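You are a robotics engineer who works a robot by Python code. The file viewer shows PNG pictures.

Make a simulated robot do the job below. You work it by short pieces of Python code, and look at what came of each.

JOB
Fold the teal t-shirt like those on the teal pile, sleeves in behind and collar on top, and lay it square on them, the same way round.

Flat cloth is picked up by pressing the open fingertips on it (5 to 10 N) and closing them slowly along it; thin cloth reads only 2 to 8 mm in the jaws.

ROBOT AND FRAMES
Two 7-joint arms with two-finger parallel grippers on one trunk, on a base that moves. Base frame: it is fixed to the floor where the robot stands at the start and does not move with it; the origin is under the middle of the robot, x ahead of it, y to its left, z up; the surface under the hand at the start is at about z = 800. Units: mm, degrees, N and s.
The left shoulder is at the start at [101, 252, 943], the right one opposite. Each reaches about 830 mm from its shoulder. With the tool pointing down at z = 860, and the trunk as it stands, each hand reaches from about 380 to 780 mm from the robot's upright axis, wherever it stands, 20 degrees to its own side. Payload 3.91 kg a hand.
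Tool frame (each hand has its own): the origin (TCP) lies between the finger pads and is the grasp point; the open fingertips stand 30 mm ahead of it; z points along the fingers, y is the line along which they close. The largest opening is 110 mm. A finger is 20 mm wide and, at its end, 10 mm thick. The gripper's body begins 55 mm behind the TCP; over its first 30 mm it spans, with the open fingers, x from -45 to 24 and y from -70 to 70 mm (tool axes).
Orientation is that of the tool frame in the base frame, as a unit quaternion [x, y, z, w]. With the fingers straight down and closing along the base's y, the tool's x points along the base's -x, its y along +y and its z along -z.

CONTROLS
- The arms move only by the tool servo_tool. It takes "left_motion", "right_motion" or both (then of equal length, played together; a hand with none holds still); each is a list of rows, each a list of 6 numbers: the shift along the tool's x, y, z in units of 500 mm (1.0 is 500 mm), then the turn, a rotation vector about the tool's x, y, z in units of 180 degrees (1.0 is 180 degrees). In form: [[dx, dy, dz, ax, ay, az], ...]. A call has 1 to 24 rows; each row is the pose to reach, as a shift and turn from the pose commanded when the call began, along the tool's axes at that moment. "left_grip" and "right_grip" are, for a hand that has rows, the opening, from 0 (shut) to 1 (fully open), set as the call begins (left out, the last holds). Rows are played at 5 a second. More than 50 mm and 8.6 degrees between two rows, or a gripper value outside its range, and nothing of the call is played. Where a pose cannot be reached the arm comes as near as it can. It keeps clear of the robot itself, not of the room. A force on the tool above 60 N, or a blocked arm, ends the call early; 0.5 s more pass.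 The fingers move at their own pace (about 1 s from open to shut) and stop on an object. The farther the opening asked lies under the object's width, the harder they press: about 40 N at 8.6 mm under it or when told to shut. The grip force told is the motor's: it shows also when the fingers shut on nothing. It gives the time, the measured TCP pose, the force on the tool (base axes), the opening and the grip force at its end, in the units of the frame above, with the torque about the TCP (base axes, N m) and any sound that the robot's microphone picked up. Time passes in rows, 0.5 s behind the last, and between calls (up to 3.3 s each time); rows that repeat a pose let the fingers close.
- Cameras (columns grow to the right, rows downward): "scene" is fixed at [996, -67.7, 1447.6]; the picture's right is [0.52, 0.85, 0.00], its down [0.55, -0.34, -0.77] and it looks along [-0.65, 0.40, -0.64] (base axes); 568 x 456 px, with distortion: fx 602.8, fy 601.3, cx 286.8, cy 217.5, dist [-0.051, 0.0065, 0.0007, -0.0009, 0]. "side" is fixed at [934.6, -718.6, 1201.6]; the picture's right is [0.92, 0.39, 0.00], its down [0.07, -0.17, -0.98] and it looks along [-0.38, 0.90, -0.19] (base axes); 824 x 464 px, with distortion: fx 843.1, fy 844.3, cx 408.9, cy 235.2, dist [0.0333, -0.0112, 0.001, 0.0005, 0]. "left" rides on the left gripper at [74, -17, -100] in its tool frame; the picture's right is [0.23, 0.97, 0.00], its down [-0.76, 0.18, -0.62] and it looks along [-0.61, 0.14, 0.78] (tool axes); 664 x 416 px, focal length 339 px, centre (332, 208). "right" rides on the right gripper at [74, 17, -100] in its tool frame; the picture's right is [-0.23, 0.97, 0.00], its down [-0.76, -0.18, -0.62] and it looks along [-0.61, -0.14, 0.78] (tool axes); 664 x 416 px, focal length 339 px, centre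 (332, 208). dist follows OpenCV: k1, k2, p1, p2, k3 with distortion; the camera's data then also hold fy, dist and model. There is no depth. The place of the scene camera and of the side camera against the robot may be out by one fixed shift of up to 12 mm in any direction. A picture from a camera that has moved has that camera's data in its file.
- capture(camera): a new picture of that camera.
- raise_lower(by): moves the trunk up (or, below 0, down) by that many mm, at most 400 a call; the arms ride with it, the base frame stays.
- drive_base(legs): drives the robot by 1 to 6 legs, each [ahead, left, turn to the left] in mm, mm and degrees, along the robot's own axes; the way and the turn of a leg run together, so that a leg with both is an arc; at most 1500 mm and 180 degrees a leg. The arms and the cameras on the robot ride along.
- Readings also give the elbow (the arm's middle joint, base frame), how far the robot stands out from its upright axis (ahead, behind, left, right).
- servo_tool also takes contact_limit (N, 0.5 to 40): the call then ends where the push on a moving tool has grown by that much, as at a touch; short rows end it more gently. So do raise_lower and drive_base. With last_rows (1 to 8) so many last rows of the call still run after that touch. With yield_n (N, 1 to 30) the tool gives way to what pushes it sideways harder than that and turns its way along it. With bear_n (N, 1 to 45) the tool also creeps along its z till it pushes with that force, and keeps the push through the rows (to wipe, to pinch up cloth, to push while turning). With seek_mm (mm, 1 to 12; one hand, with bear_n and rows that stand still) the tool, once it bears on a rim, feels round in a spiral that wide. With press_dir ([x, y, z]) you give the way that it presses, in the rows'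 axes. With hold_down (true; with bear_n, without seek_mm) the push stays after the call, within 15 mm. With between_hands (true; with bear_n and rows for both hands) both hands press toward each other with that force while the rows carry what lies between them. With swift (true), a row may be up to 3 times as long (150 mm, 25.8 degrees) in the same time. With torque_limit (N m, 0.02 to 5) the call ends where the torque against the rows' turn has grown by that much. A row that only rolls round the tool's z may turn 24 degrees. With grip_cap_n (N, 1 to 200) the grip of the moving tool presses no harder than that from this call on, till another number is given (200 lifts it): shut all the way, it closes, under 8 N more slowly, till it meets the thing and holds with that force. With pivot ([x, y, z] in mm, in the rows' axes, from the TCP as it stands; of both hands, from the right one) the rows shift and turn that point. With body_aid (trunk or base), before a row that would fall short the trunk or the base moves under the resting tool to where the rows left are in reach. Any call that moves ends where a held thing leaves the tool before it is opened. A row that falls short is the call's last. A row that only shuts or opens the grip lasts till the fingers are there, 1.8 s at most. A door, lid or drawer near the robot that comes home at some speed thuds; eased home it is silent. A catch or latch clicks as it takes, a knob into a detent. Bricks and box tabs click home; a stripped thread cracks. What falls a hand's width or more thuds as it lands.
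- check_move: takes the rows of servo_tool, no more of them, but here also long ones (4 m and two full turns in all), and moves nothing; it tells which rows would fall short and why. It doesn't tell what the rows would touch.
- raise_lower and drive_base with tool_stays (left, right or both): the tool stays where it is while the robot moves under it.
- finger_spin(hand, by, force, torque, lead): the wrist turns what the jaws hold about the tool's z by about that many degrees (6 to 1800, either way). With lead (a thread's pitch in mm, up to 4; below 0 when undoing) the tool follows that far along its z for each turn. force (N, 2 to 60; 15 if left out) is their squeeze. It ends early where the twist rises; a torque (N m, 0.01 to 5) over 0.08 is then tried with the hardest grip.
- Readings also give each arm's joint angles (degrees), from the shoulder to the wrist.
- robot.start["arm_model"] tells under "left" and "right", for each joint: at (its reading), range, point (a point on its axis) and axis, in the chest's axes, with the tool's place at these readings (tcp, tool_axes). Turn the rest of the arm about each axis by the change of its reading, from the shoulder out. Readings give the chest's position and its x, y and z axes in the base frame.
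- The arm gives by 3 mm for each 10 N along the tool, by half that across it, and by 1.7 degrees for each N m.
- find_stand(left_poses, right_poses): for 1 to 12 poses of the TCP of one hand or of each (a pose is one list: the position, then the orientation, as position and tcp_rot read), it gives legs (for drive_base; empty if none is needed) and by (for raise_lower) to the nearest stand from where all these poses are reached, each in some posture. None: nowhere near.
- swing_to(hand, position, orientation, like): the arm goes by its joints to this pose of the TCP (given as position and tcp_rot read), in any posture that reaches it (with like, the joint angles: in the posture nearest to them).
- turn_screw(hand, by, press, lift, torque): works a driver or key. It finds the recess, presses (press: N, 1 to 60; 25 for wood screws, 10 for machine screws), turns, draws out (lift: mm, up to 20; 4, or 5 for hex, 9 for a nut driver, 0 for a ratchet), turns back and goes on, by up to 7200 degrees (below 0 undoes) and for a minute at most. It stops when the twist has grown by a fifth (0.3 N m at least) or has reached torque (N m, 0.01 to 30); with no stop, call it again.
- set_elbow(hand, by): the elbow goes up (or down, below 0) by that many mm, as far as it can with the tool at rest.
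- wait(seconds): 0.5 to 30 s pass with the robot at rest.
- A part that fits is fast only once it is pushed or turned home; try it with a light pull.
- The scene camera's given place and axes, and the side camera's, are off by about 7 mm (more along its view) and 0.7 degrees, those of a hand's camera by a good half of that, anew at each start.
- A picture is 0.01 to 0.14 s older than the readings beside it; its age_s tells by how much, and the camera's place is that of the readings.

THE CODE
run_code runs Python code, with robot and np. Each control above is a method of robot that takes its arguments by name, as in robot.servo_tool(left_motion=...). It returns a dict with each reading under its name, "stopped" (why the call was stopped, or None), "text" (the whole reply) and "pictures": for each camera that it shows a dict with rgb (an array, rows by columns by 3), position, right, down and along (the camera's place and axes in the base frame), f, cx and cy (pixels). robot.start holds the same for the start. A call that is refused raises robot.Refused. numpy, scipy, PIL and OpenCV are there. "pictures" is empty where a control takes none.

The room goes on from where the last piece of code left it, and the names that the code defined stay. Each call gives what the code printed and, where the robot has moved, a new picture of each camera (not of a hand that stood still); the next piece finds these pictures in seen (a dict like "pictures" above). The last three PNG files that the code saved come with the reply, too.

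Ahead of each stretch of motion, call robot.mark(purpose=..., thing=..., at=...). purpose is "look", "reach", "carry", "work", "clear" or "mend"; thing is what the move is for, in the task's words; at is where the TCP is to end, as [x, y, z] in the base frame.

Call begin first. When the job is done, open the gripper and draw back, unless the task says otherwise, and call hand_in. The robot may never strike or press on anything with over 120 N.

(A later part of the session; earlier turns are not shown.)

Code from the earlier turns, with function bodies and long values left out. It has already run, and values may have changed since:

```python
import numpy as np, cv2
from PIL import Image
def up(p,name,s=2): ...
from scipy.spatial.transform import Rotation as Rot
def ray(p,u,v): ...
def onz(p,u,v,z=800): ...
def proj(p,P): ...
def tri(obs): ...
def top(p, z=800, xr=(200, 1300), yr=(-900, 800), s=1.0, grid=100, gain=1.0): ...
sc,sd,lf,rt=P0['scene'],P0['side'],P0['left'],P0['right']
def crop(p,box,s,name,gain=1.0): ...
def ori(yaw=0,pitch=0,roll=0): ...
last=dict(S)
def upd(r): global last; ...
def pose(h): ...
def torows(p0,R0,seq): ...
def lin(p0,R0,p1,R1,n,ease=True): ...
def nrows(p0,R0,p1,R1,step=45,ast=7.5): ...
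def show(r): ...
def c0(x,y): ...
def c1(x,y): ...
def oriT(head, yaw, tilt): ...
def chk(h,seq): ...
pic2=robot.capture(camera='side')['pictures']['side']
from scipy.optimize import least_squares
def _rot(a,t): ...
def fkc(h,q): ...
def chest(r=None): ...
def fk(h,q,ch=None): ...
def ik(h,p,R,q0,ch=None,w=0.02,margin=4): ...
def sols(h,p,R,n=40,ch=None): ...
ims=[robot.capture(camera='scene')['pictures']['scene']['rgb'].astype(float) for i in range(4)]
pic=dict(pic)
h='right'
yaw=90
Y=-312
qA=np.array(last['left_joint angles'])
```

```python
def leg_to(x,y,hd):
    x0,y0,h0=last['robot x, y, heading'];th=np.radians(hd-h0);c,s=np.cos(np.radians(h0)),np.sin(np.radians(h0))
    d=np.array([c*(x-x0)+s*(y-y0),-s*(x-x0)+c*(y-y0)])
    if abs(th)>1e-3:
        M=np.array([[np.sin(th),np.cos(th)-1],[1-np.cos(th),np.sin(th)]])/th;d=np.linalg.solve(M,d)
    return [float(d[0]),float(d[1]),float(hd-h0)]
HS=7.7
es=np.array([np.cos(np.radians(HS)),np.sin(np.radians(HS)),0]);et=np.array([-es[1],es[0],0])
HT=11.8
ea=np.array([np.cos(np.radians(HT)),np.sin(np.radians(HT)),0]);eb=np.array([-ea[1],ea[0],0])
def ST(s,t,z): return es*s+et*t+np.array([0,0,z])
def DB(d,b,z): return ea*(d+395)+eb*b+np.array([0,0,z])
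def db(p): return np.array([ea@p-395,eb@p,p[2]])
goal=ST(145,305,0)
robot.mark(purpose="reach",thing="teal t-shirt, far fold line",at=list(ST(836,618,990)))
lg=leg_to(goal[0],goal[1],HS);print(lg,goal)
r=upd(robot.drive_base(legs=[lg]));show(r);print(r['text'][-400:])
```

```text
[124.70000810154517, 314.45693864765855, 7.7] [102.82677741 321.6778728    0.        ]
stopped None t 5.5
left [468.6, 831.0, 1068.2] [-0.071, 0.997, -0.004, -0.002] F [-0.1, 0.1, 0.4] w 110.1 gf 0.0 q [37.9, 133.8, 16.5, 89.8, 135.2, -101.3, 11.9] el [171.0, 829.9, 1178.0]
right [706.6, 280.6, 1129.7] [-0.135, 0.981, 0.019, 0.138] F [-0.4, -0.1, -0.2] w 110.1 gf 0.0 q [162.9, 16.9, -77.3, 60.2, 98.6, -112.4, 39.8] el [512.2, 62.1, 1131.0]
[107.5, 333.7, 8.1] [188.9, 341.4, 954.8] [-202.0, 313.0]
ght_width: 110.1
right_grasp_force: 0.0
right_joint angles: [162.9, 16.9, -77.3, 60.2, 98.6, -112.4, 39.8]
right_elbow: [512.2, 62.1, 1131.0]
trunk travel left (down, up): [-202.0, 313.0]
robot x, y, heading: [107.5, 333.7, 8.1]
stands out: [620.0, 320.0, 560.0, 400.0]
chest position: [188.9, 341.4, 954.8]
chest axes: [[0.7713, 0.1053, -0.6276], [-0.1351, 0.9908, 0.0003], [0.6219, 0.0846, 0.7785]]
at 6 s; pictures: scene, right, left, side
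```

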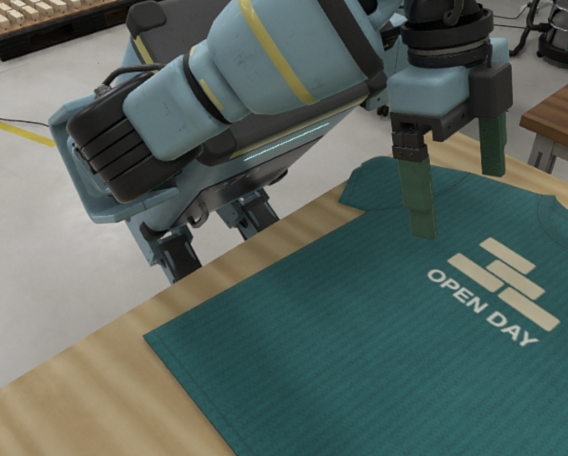

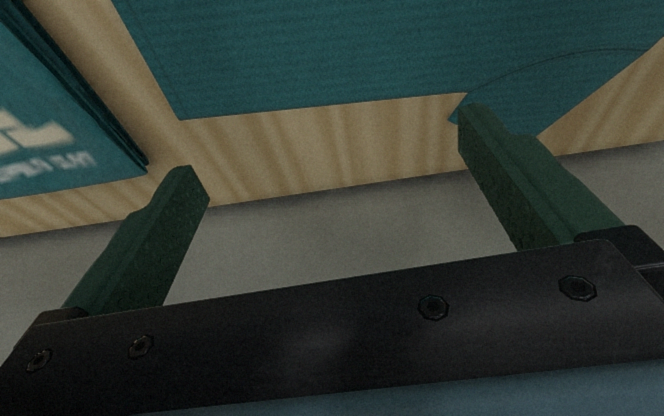

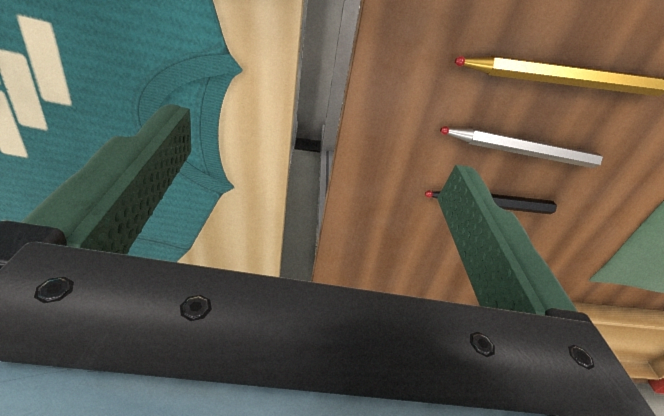

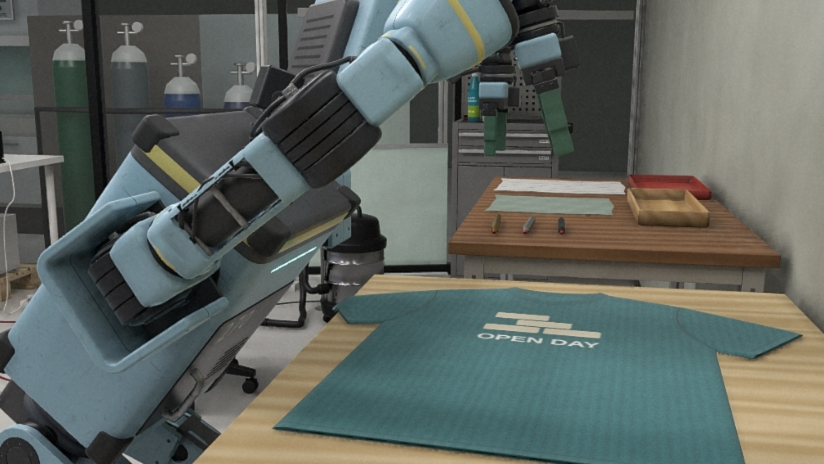

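```python
L2=seen['left'];R2=seen['right']
def topf(p,z,e1,e2,off,xr,yr,s=1.0,grid=50,gain=1.0):
    xs=np.arange(xr[1],xr[0],-1/s);ys=np.arange(yr[1],yr[0],-1/s)
    X,Y=np.meshgrid(xs,ys,indexing='ij')
    P=(X[...,None]+off)*e1+Y[...,None]*e2+np.array([0,0,z])
    u,v=proj(p,P)
    im=cv2.remap(p['rgb'],u.astype(np.float32),v.astype(np.float32),cv2.INTER_CUBIC,borderValue=(0,0,0))
    im=np.clip(im.astype(float)*gain,0,255).astype(np.uint8).copy()
    if grid:
        ov=im.copy()
        gx=range(int(np.ceil(xr[0]/grid)*grid),int(xr[1]),grid);gy=range(int(np.ceil(yr[0]/grid)*grid),int(yr[1]),grid)
        for x in gx: r_=int(round((xr[1]-x)*s));cv2.line(ov,(0,r_),(im.shape[1],r_),(255,255,0),1)
        for y in gy: c=int(round((yr[1]-y)*s));cv2.line(ov,(c,0),(c,im.shape[0]),(255,255,0),1)
        im=cv2.addWeighted(ov,.3,im,.7,0)
        for x in gx: cv2.putText(im,str(x),(2,int((xr[1]-x)*s)-2),0,.42,(255,80,80),1)
        for y in gy: cv2.putText(im,str(y),(int((yr[1]-y)*s)+2,12),0,.42,(255,80,80),1)
    return im
def topS(p,z=804,xr=(300,1150),yr=(-150,750),**k): return topf(p,z,es,et,0,xr,yr,**k)
def topT(p,z=804,xr=(-50,750),yr=(-500,750),**k): return topf(p,z,ea,eb,395,xr,yr,**k)
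def sv(im,n): Image.fromarray(im).save(n)
sv(topS(R2,xr=(700,1150),s=1.6,gain=1.7),'a.png');sv(topS(L2,xr=(500,950),yr=(400,900),s=2),'b.png')
crop(R2,(0,0,220,250),4,'c.png',2)
def st(p): return np.array([es@p,et@p,p[2]]).round(1)
print('hem far',st(onz(R2,179.5,120.5,804)),'armpit far',st(onz(R2,467.5,92,804)))
print('collar',st(onz(L2,243,71,804)),st(onz(L2,234,187,804)))
print('tri collar near',tri([(L2,243,71),(lf,544,180)]))
```

```text
hem far [944.  -32.5 804. ] armpit far [948.5 381.2 804. ]
collar [627.4 676.4 804. ] [778.1 676.3 804. ]
tri collar near (array([530.61301221, 753.90694869, 798.143474  ]), [array([ 0.8, -2.3]), array([-0.9,  1.7])])
at 6 s; pictures: a.png, b.png, c.png
```

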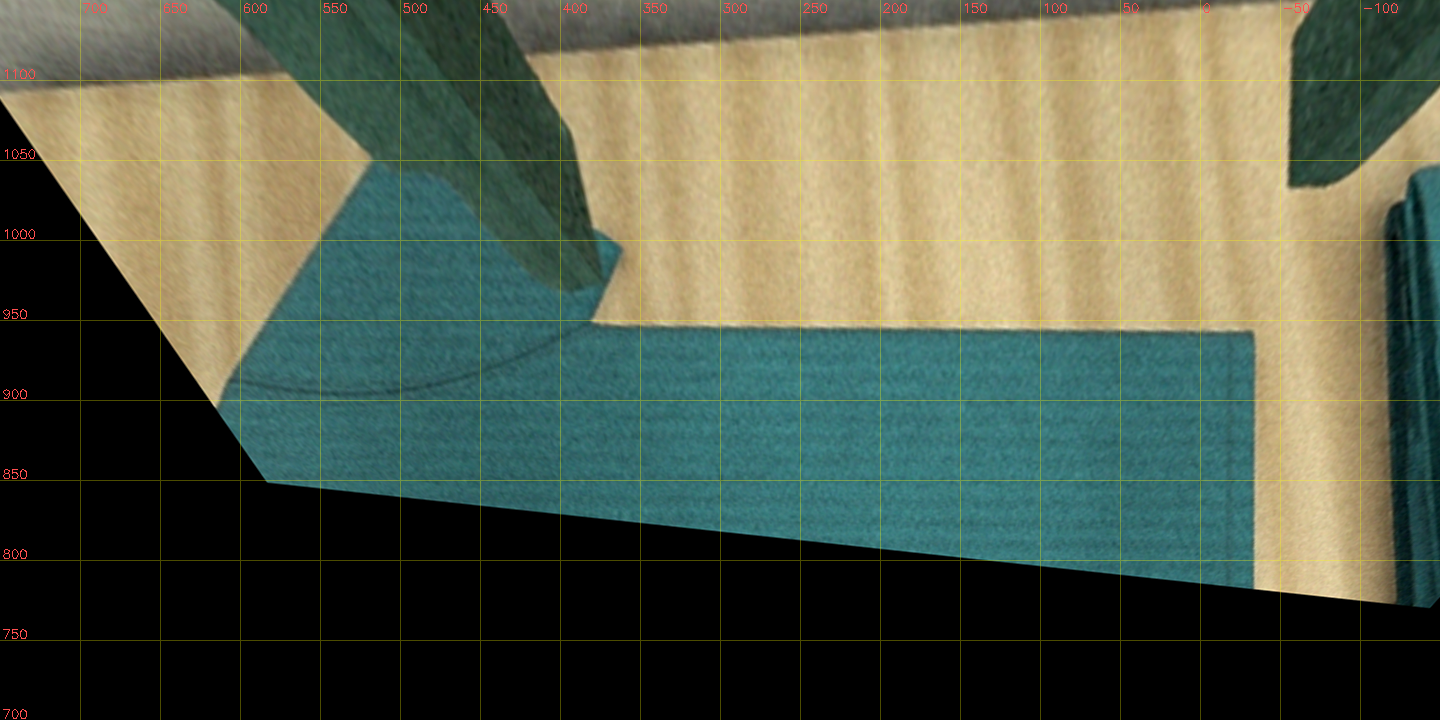

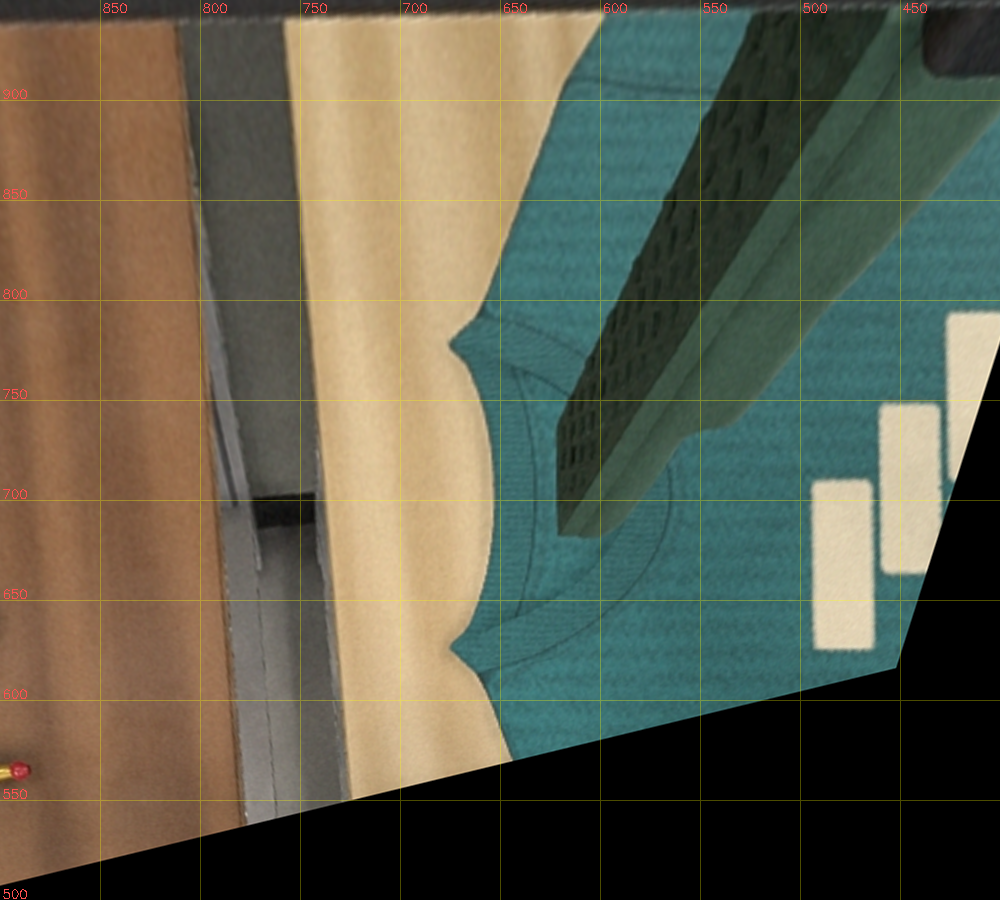

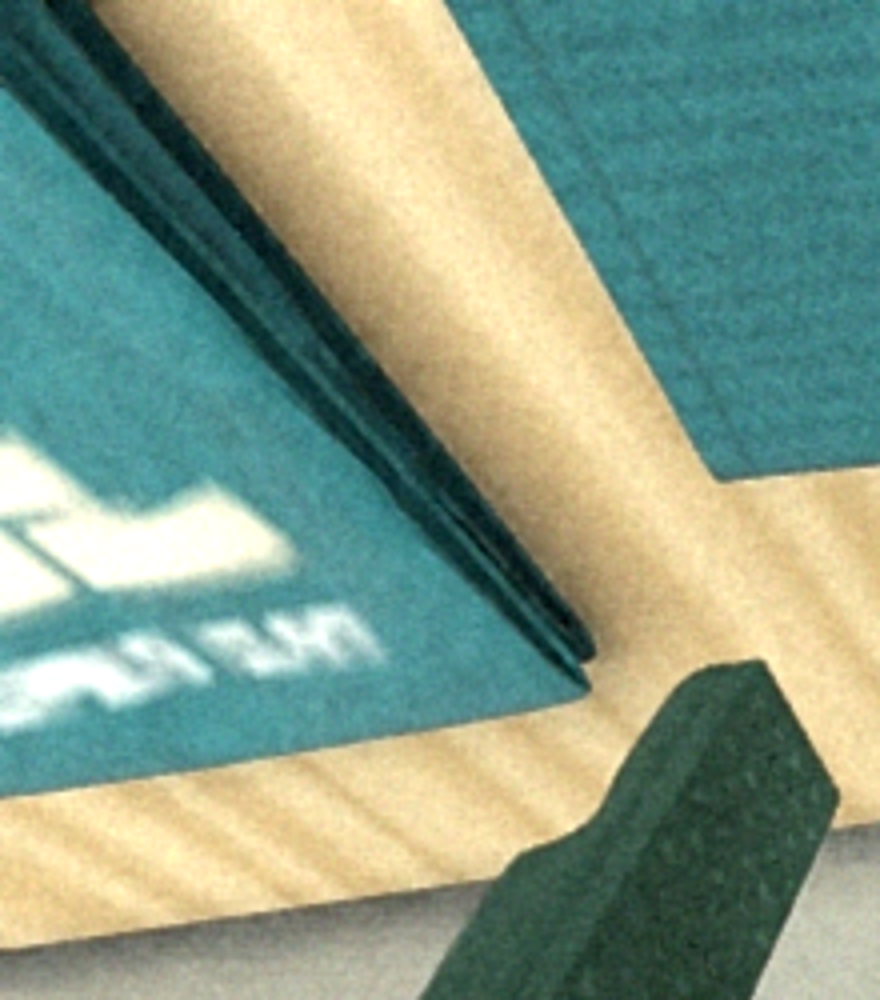

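```python
PL=ST(840,615,985);RL=oriT(HS,-90,0)
q,e=ik('left',PL,RL,np.array([152,24,-105,45,105,-100,-75.]));print(q.round(0),e)
robot.mark(purpose="reach",thing="teal t-shirt, shoulder at the far fold line",at=list(PL))
try:
    r=upd(robot.swing_to(hand='left',position=[float(x) for x in PL],orientation=[float(x) for x in RL.as_quat()],like=[float(x) for x in q]));show(r)
except robot.Refused as ex: print('refused',ex)
```

```text
[ 153.   16. -104.   25.  107. -108.  -81.] 0.018882157684603443
stopped None t 11.2
left [749.9, 722.3, 985.4] [0.657, 0.754, 0.0, 0.002] F [-0.1, 0.2, -0.1] w 110.1 gf 0.2 q [151.2, 16.7, -94.1, 25.6, 97.5, -110.1, -80.4] el [462.0, 701.0, 1065.1]
right [706.4, 281.3, 1129.7] [-0.135, 0.981, 0.019, 0.138] F [-0.4, -0.1, -0.5] w 110.1 gf 0.2 q [163.1, 16.9, -77.7, 60.3, 98.9, -112.1, 39.8] el [512.0, 62.1, 1131.9]
[107.5, 334.0, 8.1] [188.7, 341.9, 955.2] [-202.0, 313.0]
at 11 s; pictures: scene, left, side
```

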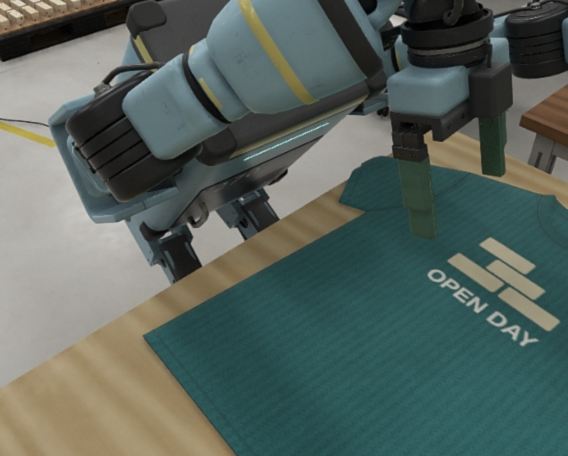

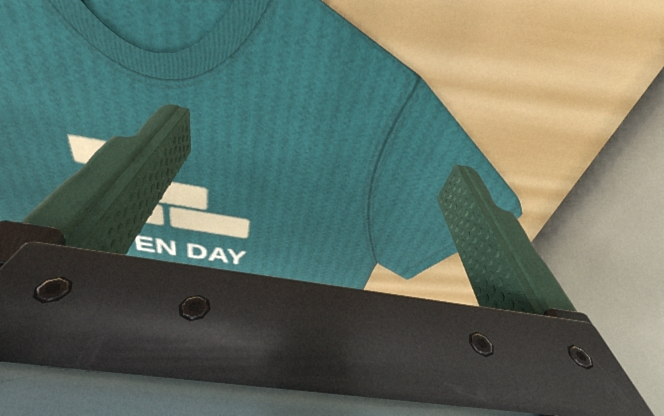

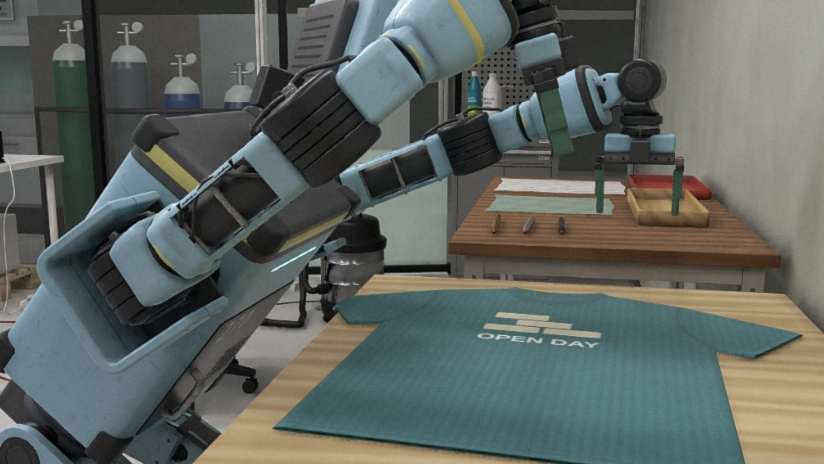

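```python
L3=seen['left']
from scipy.interpolate import CubicSpline,PchipInterpolator
from scipy.spatial.transform import Slerp
def path(h,wps,n,start=None,ease=0.6):
    # smooth path through waypoints [(p,R),...] from the present pose, n rows
    p0,R0=start or pose(h)
    P=np.array([p0]+[np.asarray(w[0],float) for w in wps]);Rs=Rot.concatenate([R0]+[w[1] for w in wps])
    seg=np.array([max(np.linalg.norm(P[i+1]-P[i]),np.degrees((Rs[i].inv()*Rs[i+1]).magnitude())*5.8,1e-3) for i in range(len(P)-1)])
    u=np.r_[0,np.cumsum(seg)]/seg.sum()
    f=PchipInterpolator(u,P);sl=Slerp(u,Rs)
    t=np.arange(1,n+1)/n;t=np.clip((1-ease)*t+ease*(3*t*t-2*t**3),0,1)
    return [(f(x),sl(x)) for x in t]
def steps(h,seq,start=None):
    p,R=start or pose(h);m=0;a=0
    for pp,RR in seq:
        m=max(m,np.linalg.norm(pp-p));a=max(a,np.degrees((R.inv()*RR).magnitude()));p,R=pp,RR
    return round(m,1),round(a,1)
def args(L=None,R=None):
    k={}
    if L is not None: k['left_motion']=torows(*pose('left'),L)
    if R is not None: k['right_motion']=torows(*pose('right'),R)
    return k
def check(L=None,R=None):
    print([steps(h,s) for h,s in(('left',L),('right',R)) if s is not None],robot.check_move(**args(L,R))['text'].split('\nat ')[0])
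def go(L=None,R=None,**k):
    r=upd(robot.servo_tool(**args(L,R),**k));show(r);return r
RR_=oriT(HS,90,0)
sl=path('left',[(ST(840,615,880),RL)],18)
sr=path('right',[(ST(830,0,980),oriT(HS,75,0)),(ST(837,-12,880),RR_)],18,ease=.4)
check(sl,sr)
sv(topS(L3,xr=(600,1150),yr=(250,700),s=2),'a.png')
```

```text
[(np.float64(7.6), np.float64(0.0)), (np.float64(25.9), np.float64(5.7))] every row is in reach
at 11 s; pictures: scene, side, a.png
```

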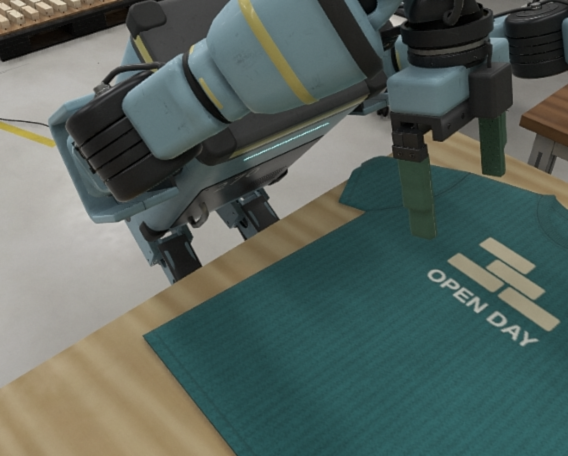

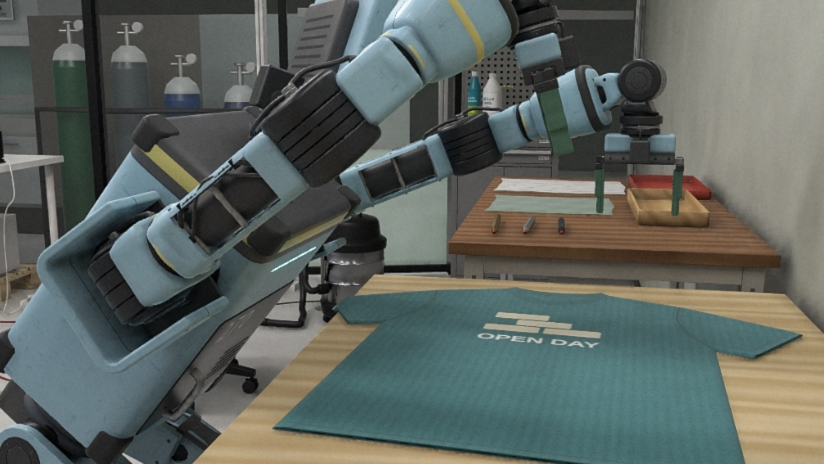

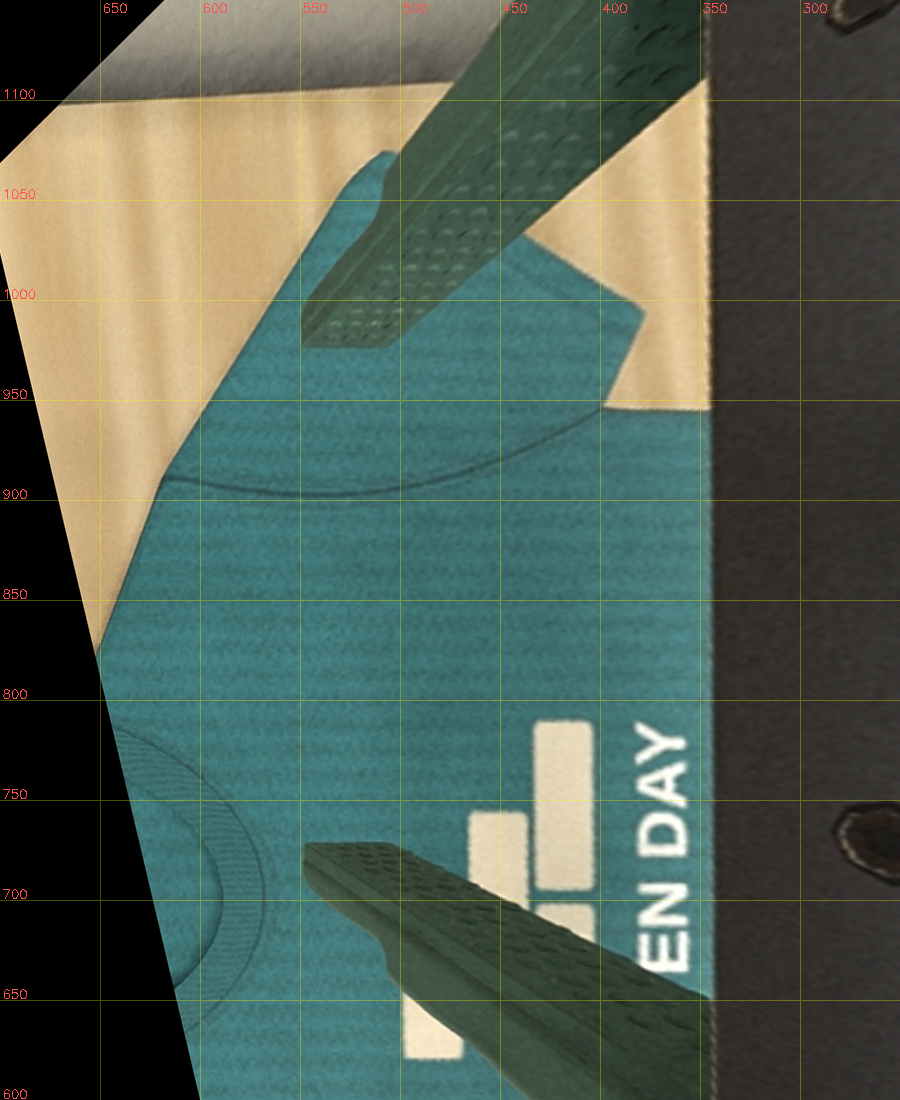

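```python
sl=path('left',[(ST(839,617,865),RL)],14)
sr=path('right',[(ST(830,0,980),oriT(HS,75,0)),(ST(837,-12,865),RR_)],14,ease=.4)
print(steps('right',sr))
robot.mark(purpose="reach",thing="teal t-shirt, both ends of the far fold line",at=list(ST(837,-12,835)))
r=go(sl,sr,left_grip=0.6,right_grip=0.6)
pl=r['pictures'].get('left') or robot.capture(camera='left')['pictures']['left'];pr=r['pictures'].get('right') or robot.capture(camera='right')['pictures']['right']
sv(np.hstack([topS(pl,xr=(700,1000),yr=(450,700),s=2.4),topS(pr,xr=(700,1000),yr=(-100,150),s=2.4,gain=1.7)]),'a.png')
```

```text
(np.float64(34.2), np.float64(7.6))
stopped None t 14.6
left [748.4, 723.9, 864.8] [0.658, 0.753, 0.0, -0.002] F [0.0, 0.1, 0.1] w 65.9 gf 0.0 q [142.4, 29.0, -96.8, 50.8, 99.2, -97.5, -68.4] el [447.0, 768.0, 1011.0]
right [830.9, 100.0, 864.8] [0.752, -0.659, 0.002, 0.001] F [-0.3, 0.3, 0.1] w 65.9 gf 0.1 q [137.6, 31.5, -85.2, 51.3, 89.7, -102.0, -69.7] el [551.0, -13.1, 991.0]
[107.5, 334.0, 8.1] [188.6, 341.9, 955.5] [-202.0, 313.0]
at 15 s; pictures: scene, right, left, side, a.png
```

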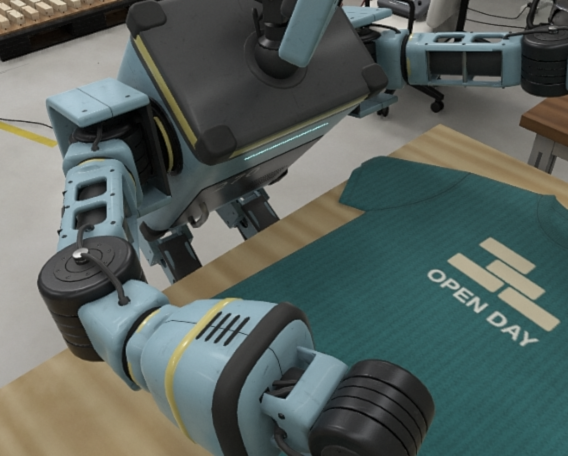

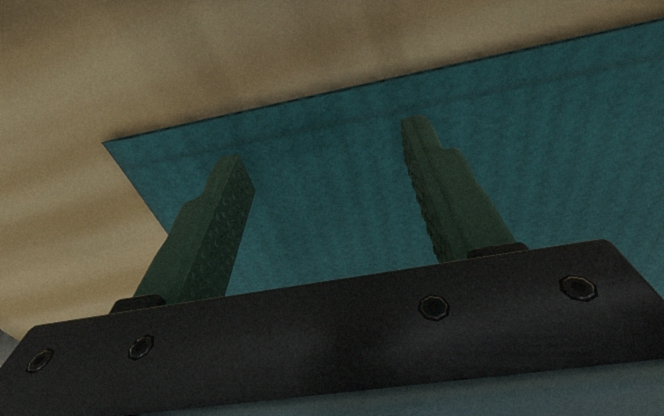

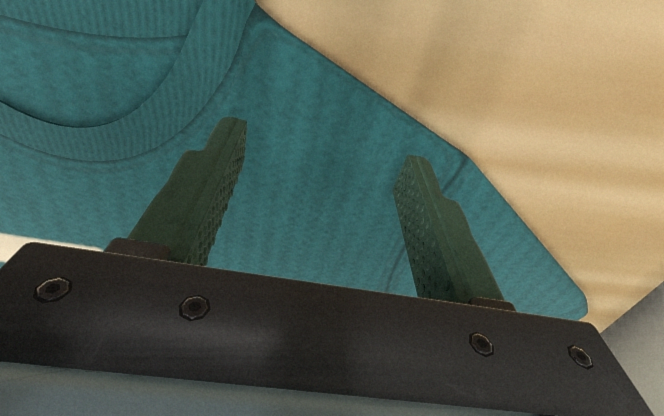

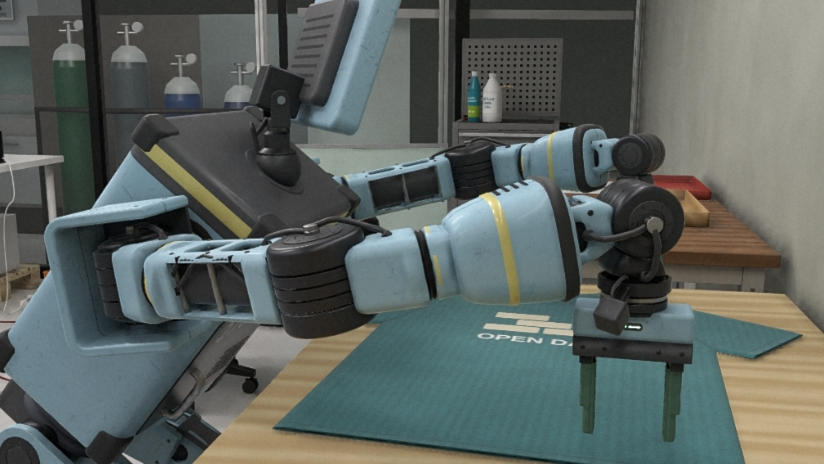

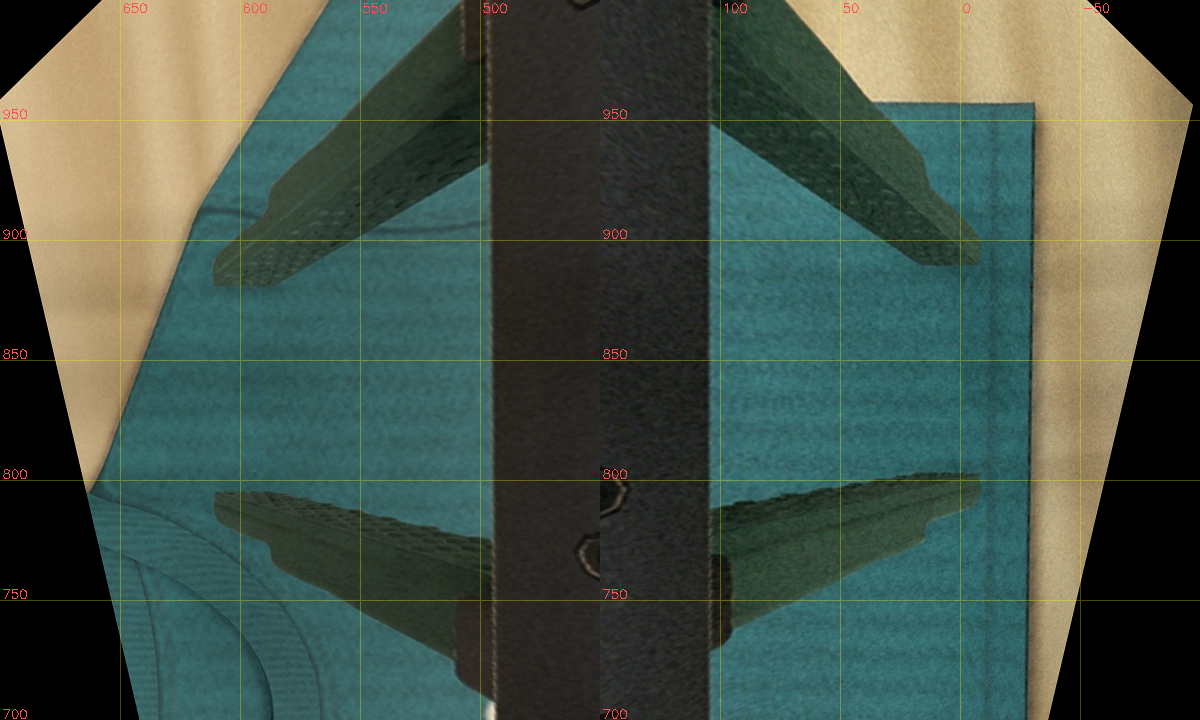

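```python
def avg(cam,n=5):
    ps=[robot.capture(camera=cam)['pictures'][cam] for i in range(n)]
    p=dict(ps[-1]);p['rgb']=np.mean([q['rgb'].astype(float) for q in ps],0).round().astype(np.uint8);return p
L4=avg('left');R4=avg('right')
def tool2w(h,v,r=None):
    r=r or last;return np.array(r[h+'_position'])+Rot.from_quat(r[h+'_tcp_rot']).apply(v)
def marktips(p,h,box,s,name,gain=1):
    a=np.clip(p['rgb'].astype(float)*gain,0,255).astype(np.uint8)
    im=np.array(Image.fromarray(a).crop(box).resize(((box[2]-box[0])*s,(box[3]-box[1])*s),Image.BICUBIC))
    w=last[h+'_width']/2
    for sy in(-1,1):
        for x in(-10,10):
            u,v=proj(p,tool2w(h,[x,sy*w,30]));cv2.circle(im,(int((u-box[0]+.5)*s),int((v-box[1]+.5)*s)),3,(255,0,0),-1)
    sv(im,name)
marktips(R4,'right',(80,60,480,240),4,'a.png',2.2);marktips(L4,'left',(0,0,480,220),3,'b.png',1.5)
```

```text
at 15 s; pictures: a.png, b.png
```

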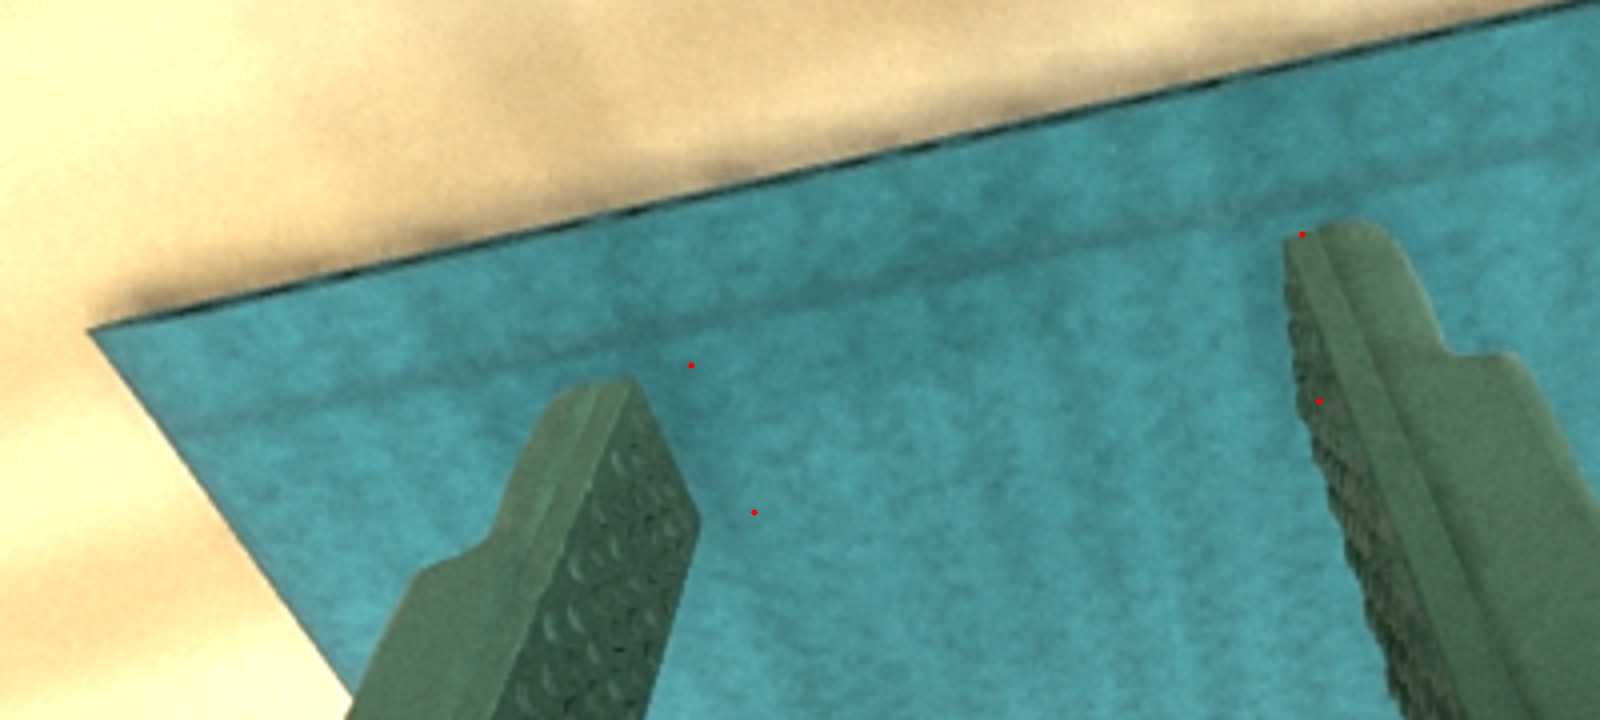

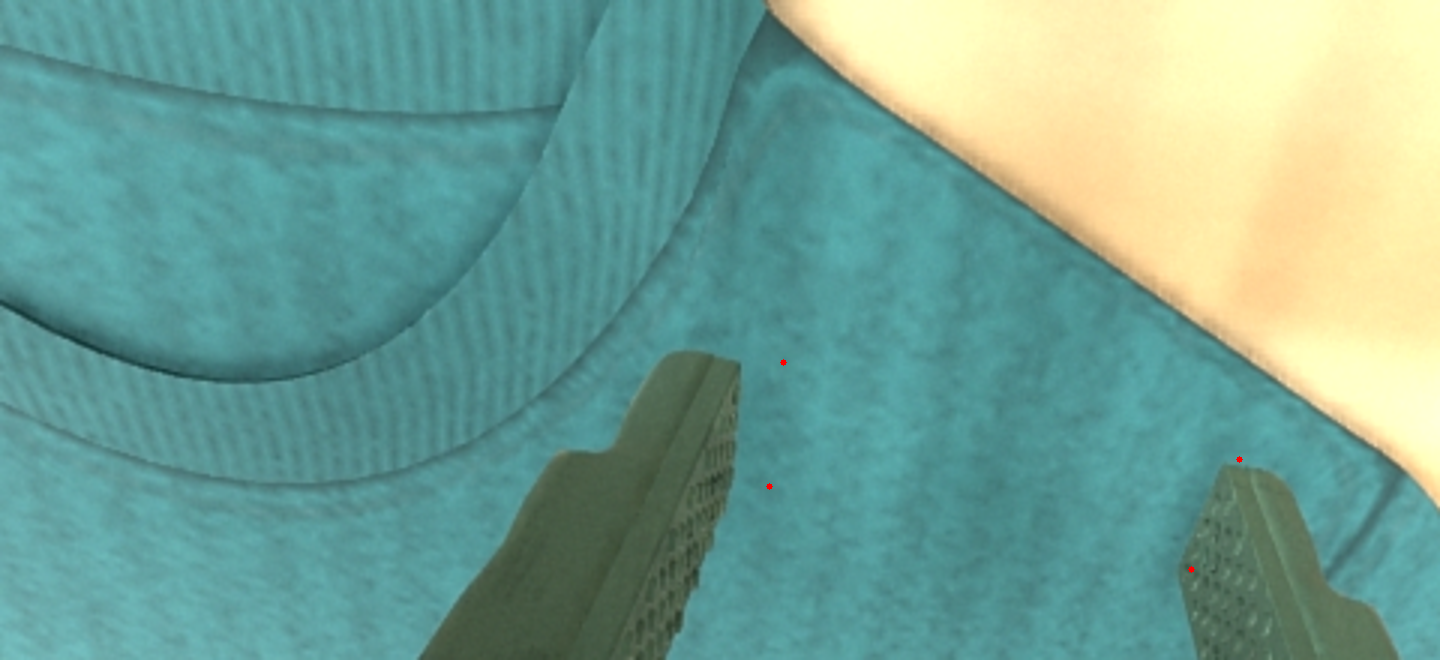

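```python
def cam_in_tool(p,h,r):
    Rt=Rot.from_quat(r[h+'_tcp_rot']);c=Rt.inv().apply(np.array(p['position'])-r[h+'_position'])
    return c,Rt.inv().as_matrix()@np.array([p['right'],p['down'],p['along']]).T
def px(x,y,o,s): return (o[0]+(x+.5)/s-.5,o[1]+(y+.5)/s-.5)
obs={'right':[((10,-33,30),px(635,377,(80,60),4)),((-10,-33,30),px(700,519,(80,60),4)),((10,33,30),px(1284,240,(80,60),4)),((-10,33,30),px(1298,405,(80,60),4)),
  ((10,-55,30),px(383,331,(0,0),2)),((-10,-55,30),px(420,397,(0,0),2)),((10,55,30),px(917,215,(0,0),2)),((-10,55,30),px(917,302,(0,0),2))],
 'left':[((10,-33,30),px(740,362,(0,0),3)),((-10,-33,30),px(735,487,(0,0),3)),((10,33,30),px(1225,465,(0,0),3)),((-10,33,30),px(1180,572,(0,0),3)),
  ((10,-55,30),(191,109)),((-10,-55,30),(190,151)),((10,55,30),(456,165)),((-10,55,30),(438,197))]}
CAL={}
def fixp(p,x):
    M=np.array([p['right'],p['down'],p['along']],float).T;M2=M@Rot.from_rotvec(np.radians(x[3:6])).as_matrix()
    q=dict(p);q['position']=np.array(p['position'])+M@x[:3];q['right'],q['down'],q['along']=M2.T;return q
for h,p in(('left',L4),('right',R4)):
    c,M=cam_in_tool(p,h,last);pc=dict(position=c,right=M[:,0],down=M[:,1],along=M[:,2],f=p['f'],cx=p['cx'],cy=p['cy'])
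    def f(x):
        q=fixp(pc,x);e=[]
        for P,uv in obs[h]:
            P=np.array(P,float);P[1]+=np.sign(P[1])*x[6];e+=list((np.array(proj(q,P))-uv)/0.7)
        return np.r_[e,x[:3]/2.5,x[3:6]/0.3,x[6]/2]
    s=least_squares(f,np.zeros(7));CAL[h]=s.x[:6];print(h,s.x.round(2),np.abs(s.fun[:16]).max().round(2))
def cal(p,h): return fixp(p,CAL[h])
l4,r4=cal(L4,'left'),cal(R4,'right')
print('hem corner',st(onz(r4,*px(88,329,(80,60),4),804)),'from far',st(onz(cal(R2,'right'),179.5,120.5,804)))
print('tri',tri([(r4,*px(88,329,(80,60),4)),(cal(R2,'right'),179.5,120.5)]))
print('seam',st(onz(l4,*px(1402,468,(0,0),3),804)),st(onz(cal(L3,'left'),419.5,75,804)),tri([(l4,*px(1402,468,(0,0),3)),(cal(L3,'left'),419.5,75)]))
print('neck low',st(onz(l4,*px(250,383,(0,0),3),804)))
sv(np.hstack([topS(l4,xr=(650,1000),yr=(450,700),s=2.4),topS(r4,xr=(650,1000),yr=(-100,150),s=2.4,gain=1.7)]),'a.png')
```

```text
left [ 3.22 -0.8   0.47 -0.16  0.09  0.2   1.87] 2.72
right [ 3.64 -1.48  1.53 -0.14  0.15 -0.05  1.92] 2.3
hem corner [951.3 -30.3 804. ] from far [945.4 -27.1 804. ]
tri (array([946.00345075,  97.94649698, 801.15133243]), [array([ 4.9, -1.8]), array([0.2, 1.7])])
seam [916.  618.3 804. ] [914.9 620.2 804. ] (array([821.14314778, 738.09132938, 810.30551022]), [array([ 0.7, -0.4]), array([-0.4,  0.3])])
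neck low [718.2 589.4 804. ]
at 15 s; pictures: a.png
```

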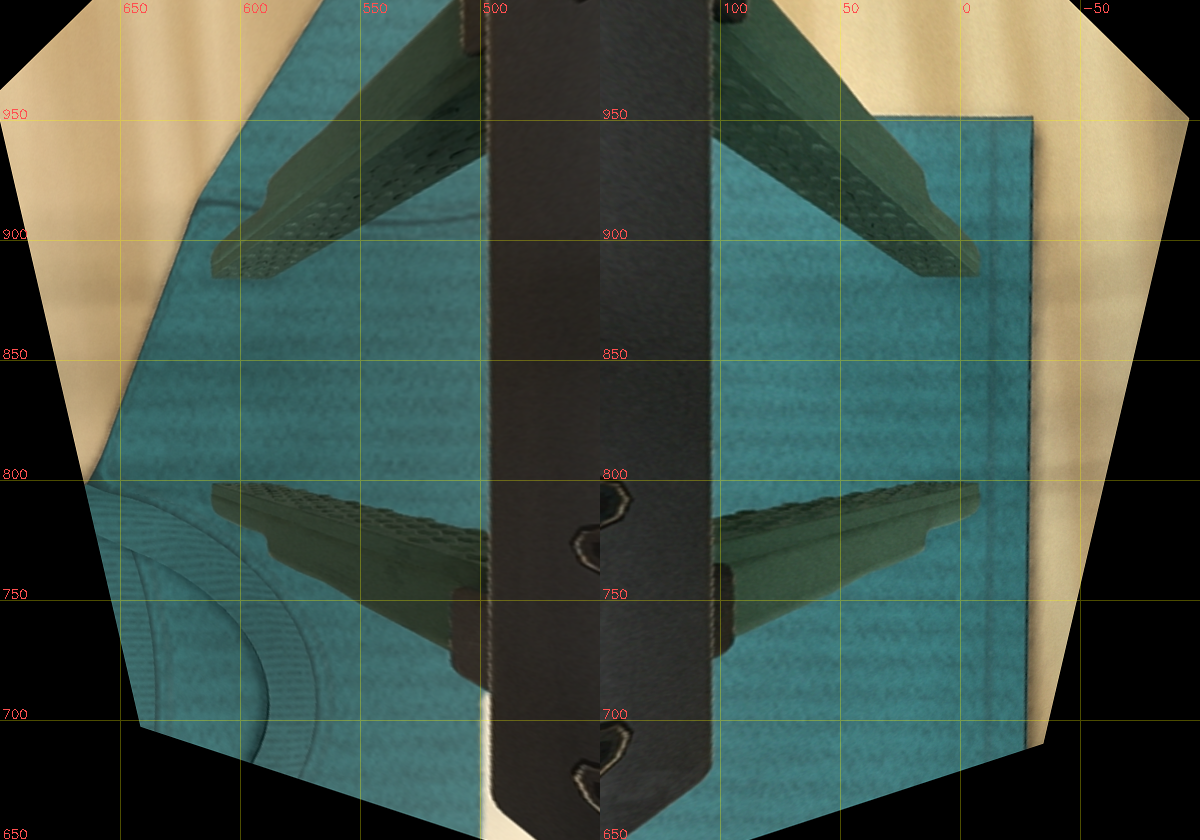

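```python
sl=path('left',[(ST(843,616,842),RL)],2);sr=path('right',[(ST(843,-10,842),RR_)],2)
r=go(sl,sr)
still=lambda n:[[0,0,0,0,0,0]]*n
r=upd(robot.servo_tool(left_motion=still(6),right_motion=still(6),bear_n=7));show(r);print(r['text'][:300])
```

```text
stopped None t 15.5
left [752.9, 723.2, 842.0] [0.658, 0.753, 0.0, -0.002] F [0.2, 0.0, 0.2] w 65.9 gf 0.0 q [140.0, 28.8, -96.6, 50.6, 98.2, -95.5, -68.4] el [450.0, 767.0, 998.9]
right [837.0, 103.0, 842.7] [0.755, -0.656, -0.002, 0.001] F [-0.4, 0.2, 0.0] w 65.9 gf 0.0 q [135.4, 30.6, -84.9, 49.5, 89.0, -100.2, -71.1] el [553.8, -6.9, 980.0]
[107.5, 334.0, 8.1] [188.5, 341.9, 955.5] [-202.0, 313.0]
stopped None t 17.0
left [752.6, 723.0, 829.2] [0.658, 0.753, 0.0, -0.001] F [1.5, 0.6, 7.1] w 65.8 gf 0.1 q [138.7, 29.2, -96.3, 51.5, 97.6, -94.4, -68.0] el [450.2, 770.0, 992.0]
right [837.0, 103.2, 832.2] [0.754, -0.657, -0.002, 0.001] F [1.2, 0.2, 7.6] w 65.9 gf 0.1 q [134.2, 30.8, -84.7, 50.1, 88.5, -99.3, -70.7] el [555.0, -9.1, 974.0]
[107.5, 334.0, 8.1] [188.0, 341.9, 955.6] [-202.0, 313.0]
time_s: 17.0
left_position: [752.6, 723.0, 829.2]
left_tcp_rot: [0.658, 0.753, 0.0, -0.001]
left_contact_force: [1.5, 0.6, 7.1]
left_mean force: [0.34, -0.04, 1.63]
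left_wrist_torque: [0.01, 0.17, -0.03]
left_width: 65.8
left_grasp_force: 0.1
left_joint angles: [138.7, 29.2, -96.3, 51.5, 97.6, -94.4
at 17 s; pictures: scene, right, left, side
```

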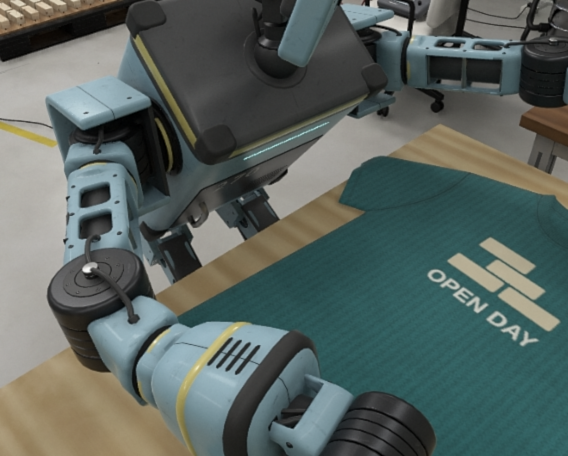

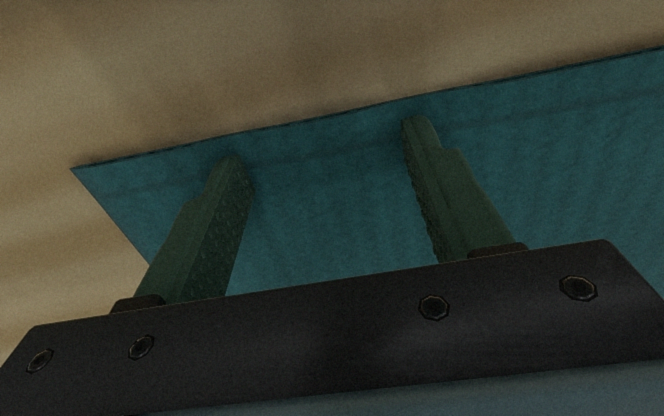

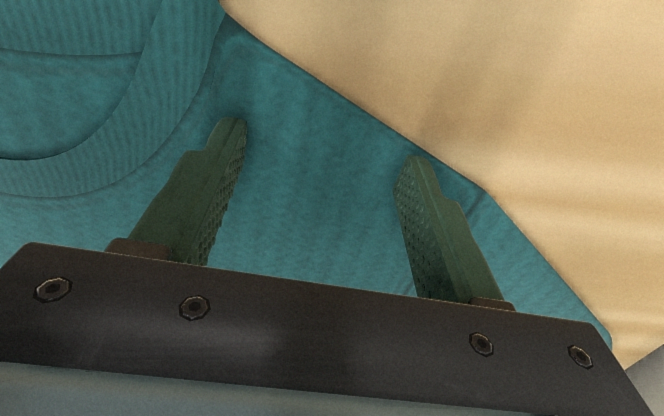

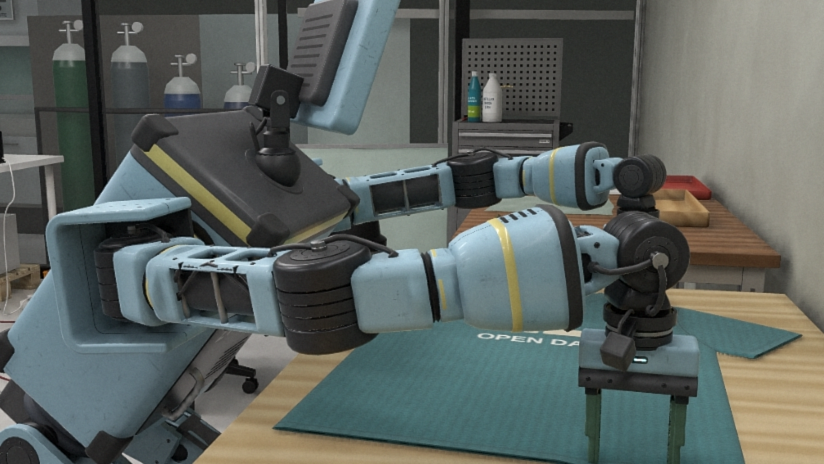

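```python
robot.mark(purpose="work",thing="teal t-shirt: pinch up the far fold line",at=list(ST(843,-10,832)))
def brief(r): print(r['time_s'],r['stopped'],[(h,r[h+'_position'][2],r[h+'_width'],r[h+'_contact_force'],r[h+'_grasp_force']) for h in('left','right')])
for g in(0.45,0.3):
    r=upd(robot.servo_tool(left_motion=still(1),right_motion=still(1),left_grip=g,right_grip=g,bear_n=7));brief(r)
```

```text
18.0 None [('left', 829.4, 48.2, [-1.7, -0.3, 6.6], 1.2), ('right', 832.2, 49.4, [-1.6, 1.3, 7.2], 0.9)]
18.9 None [('left', 829.4, 33.3, [-1.7, -0.5, 6.6], 0.8), ('right', 832.3, 31.0, [-1.1, 0.9, 6.7], 1.6)]
at 19 s; pictures: scene, right, left, side
```

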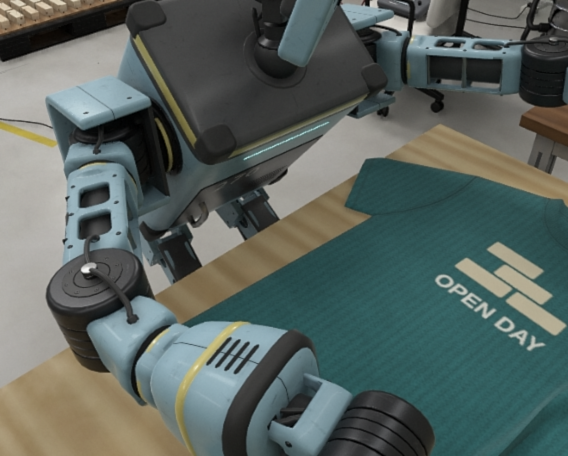

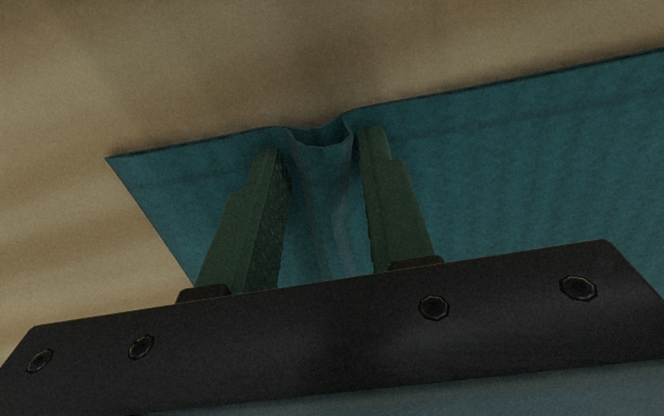

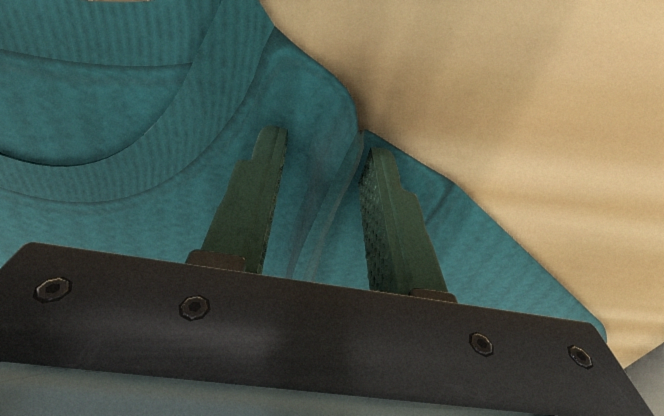

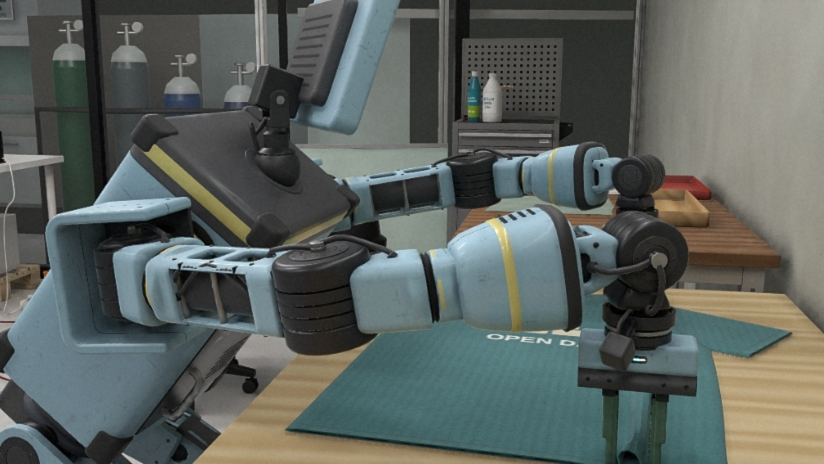

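```python
crop(avg('right'),(230,90,420,220),6,'a.png',2.4)
for g,n in((0.15,1),(0.0,3)):
    r=upd(robot.servo_tool(left_motion=still(n),right_motion=still(n),left_grip=g,right_grip=g,bear_n=7));brief(r)
crop(avg('right'),(230,90,420,220),6,'b.png',2.4);crop(avg('left'),(230,60,420,220),5,'c.png',1.6)
```

```text
19.8 None [('left', 829.3, 15.5, [-1.8, -0.6, 7.5], 1.5), ('right', 832.3, 16.5, [-1.0, 0.7, 6.1], 1.4)]
25.4 None [('left', 829.4, 6.2, [-0.1, -1.7, 7.5], 4.5), ('right', 832.5, 4.3, [-1.7, 1.0, 7.1], 36.0)]
at 25 s; pictures: scene, right, left, side, a.png, b.png, c.png
```

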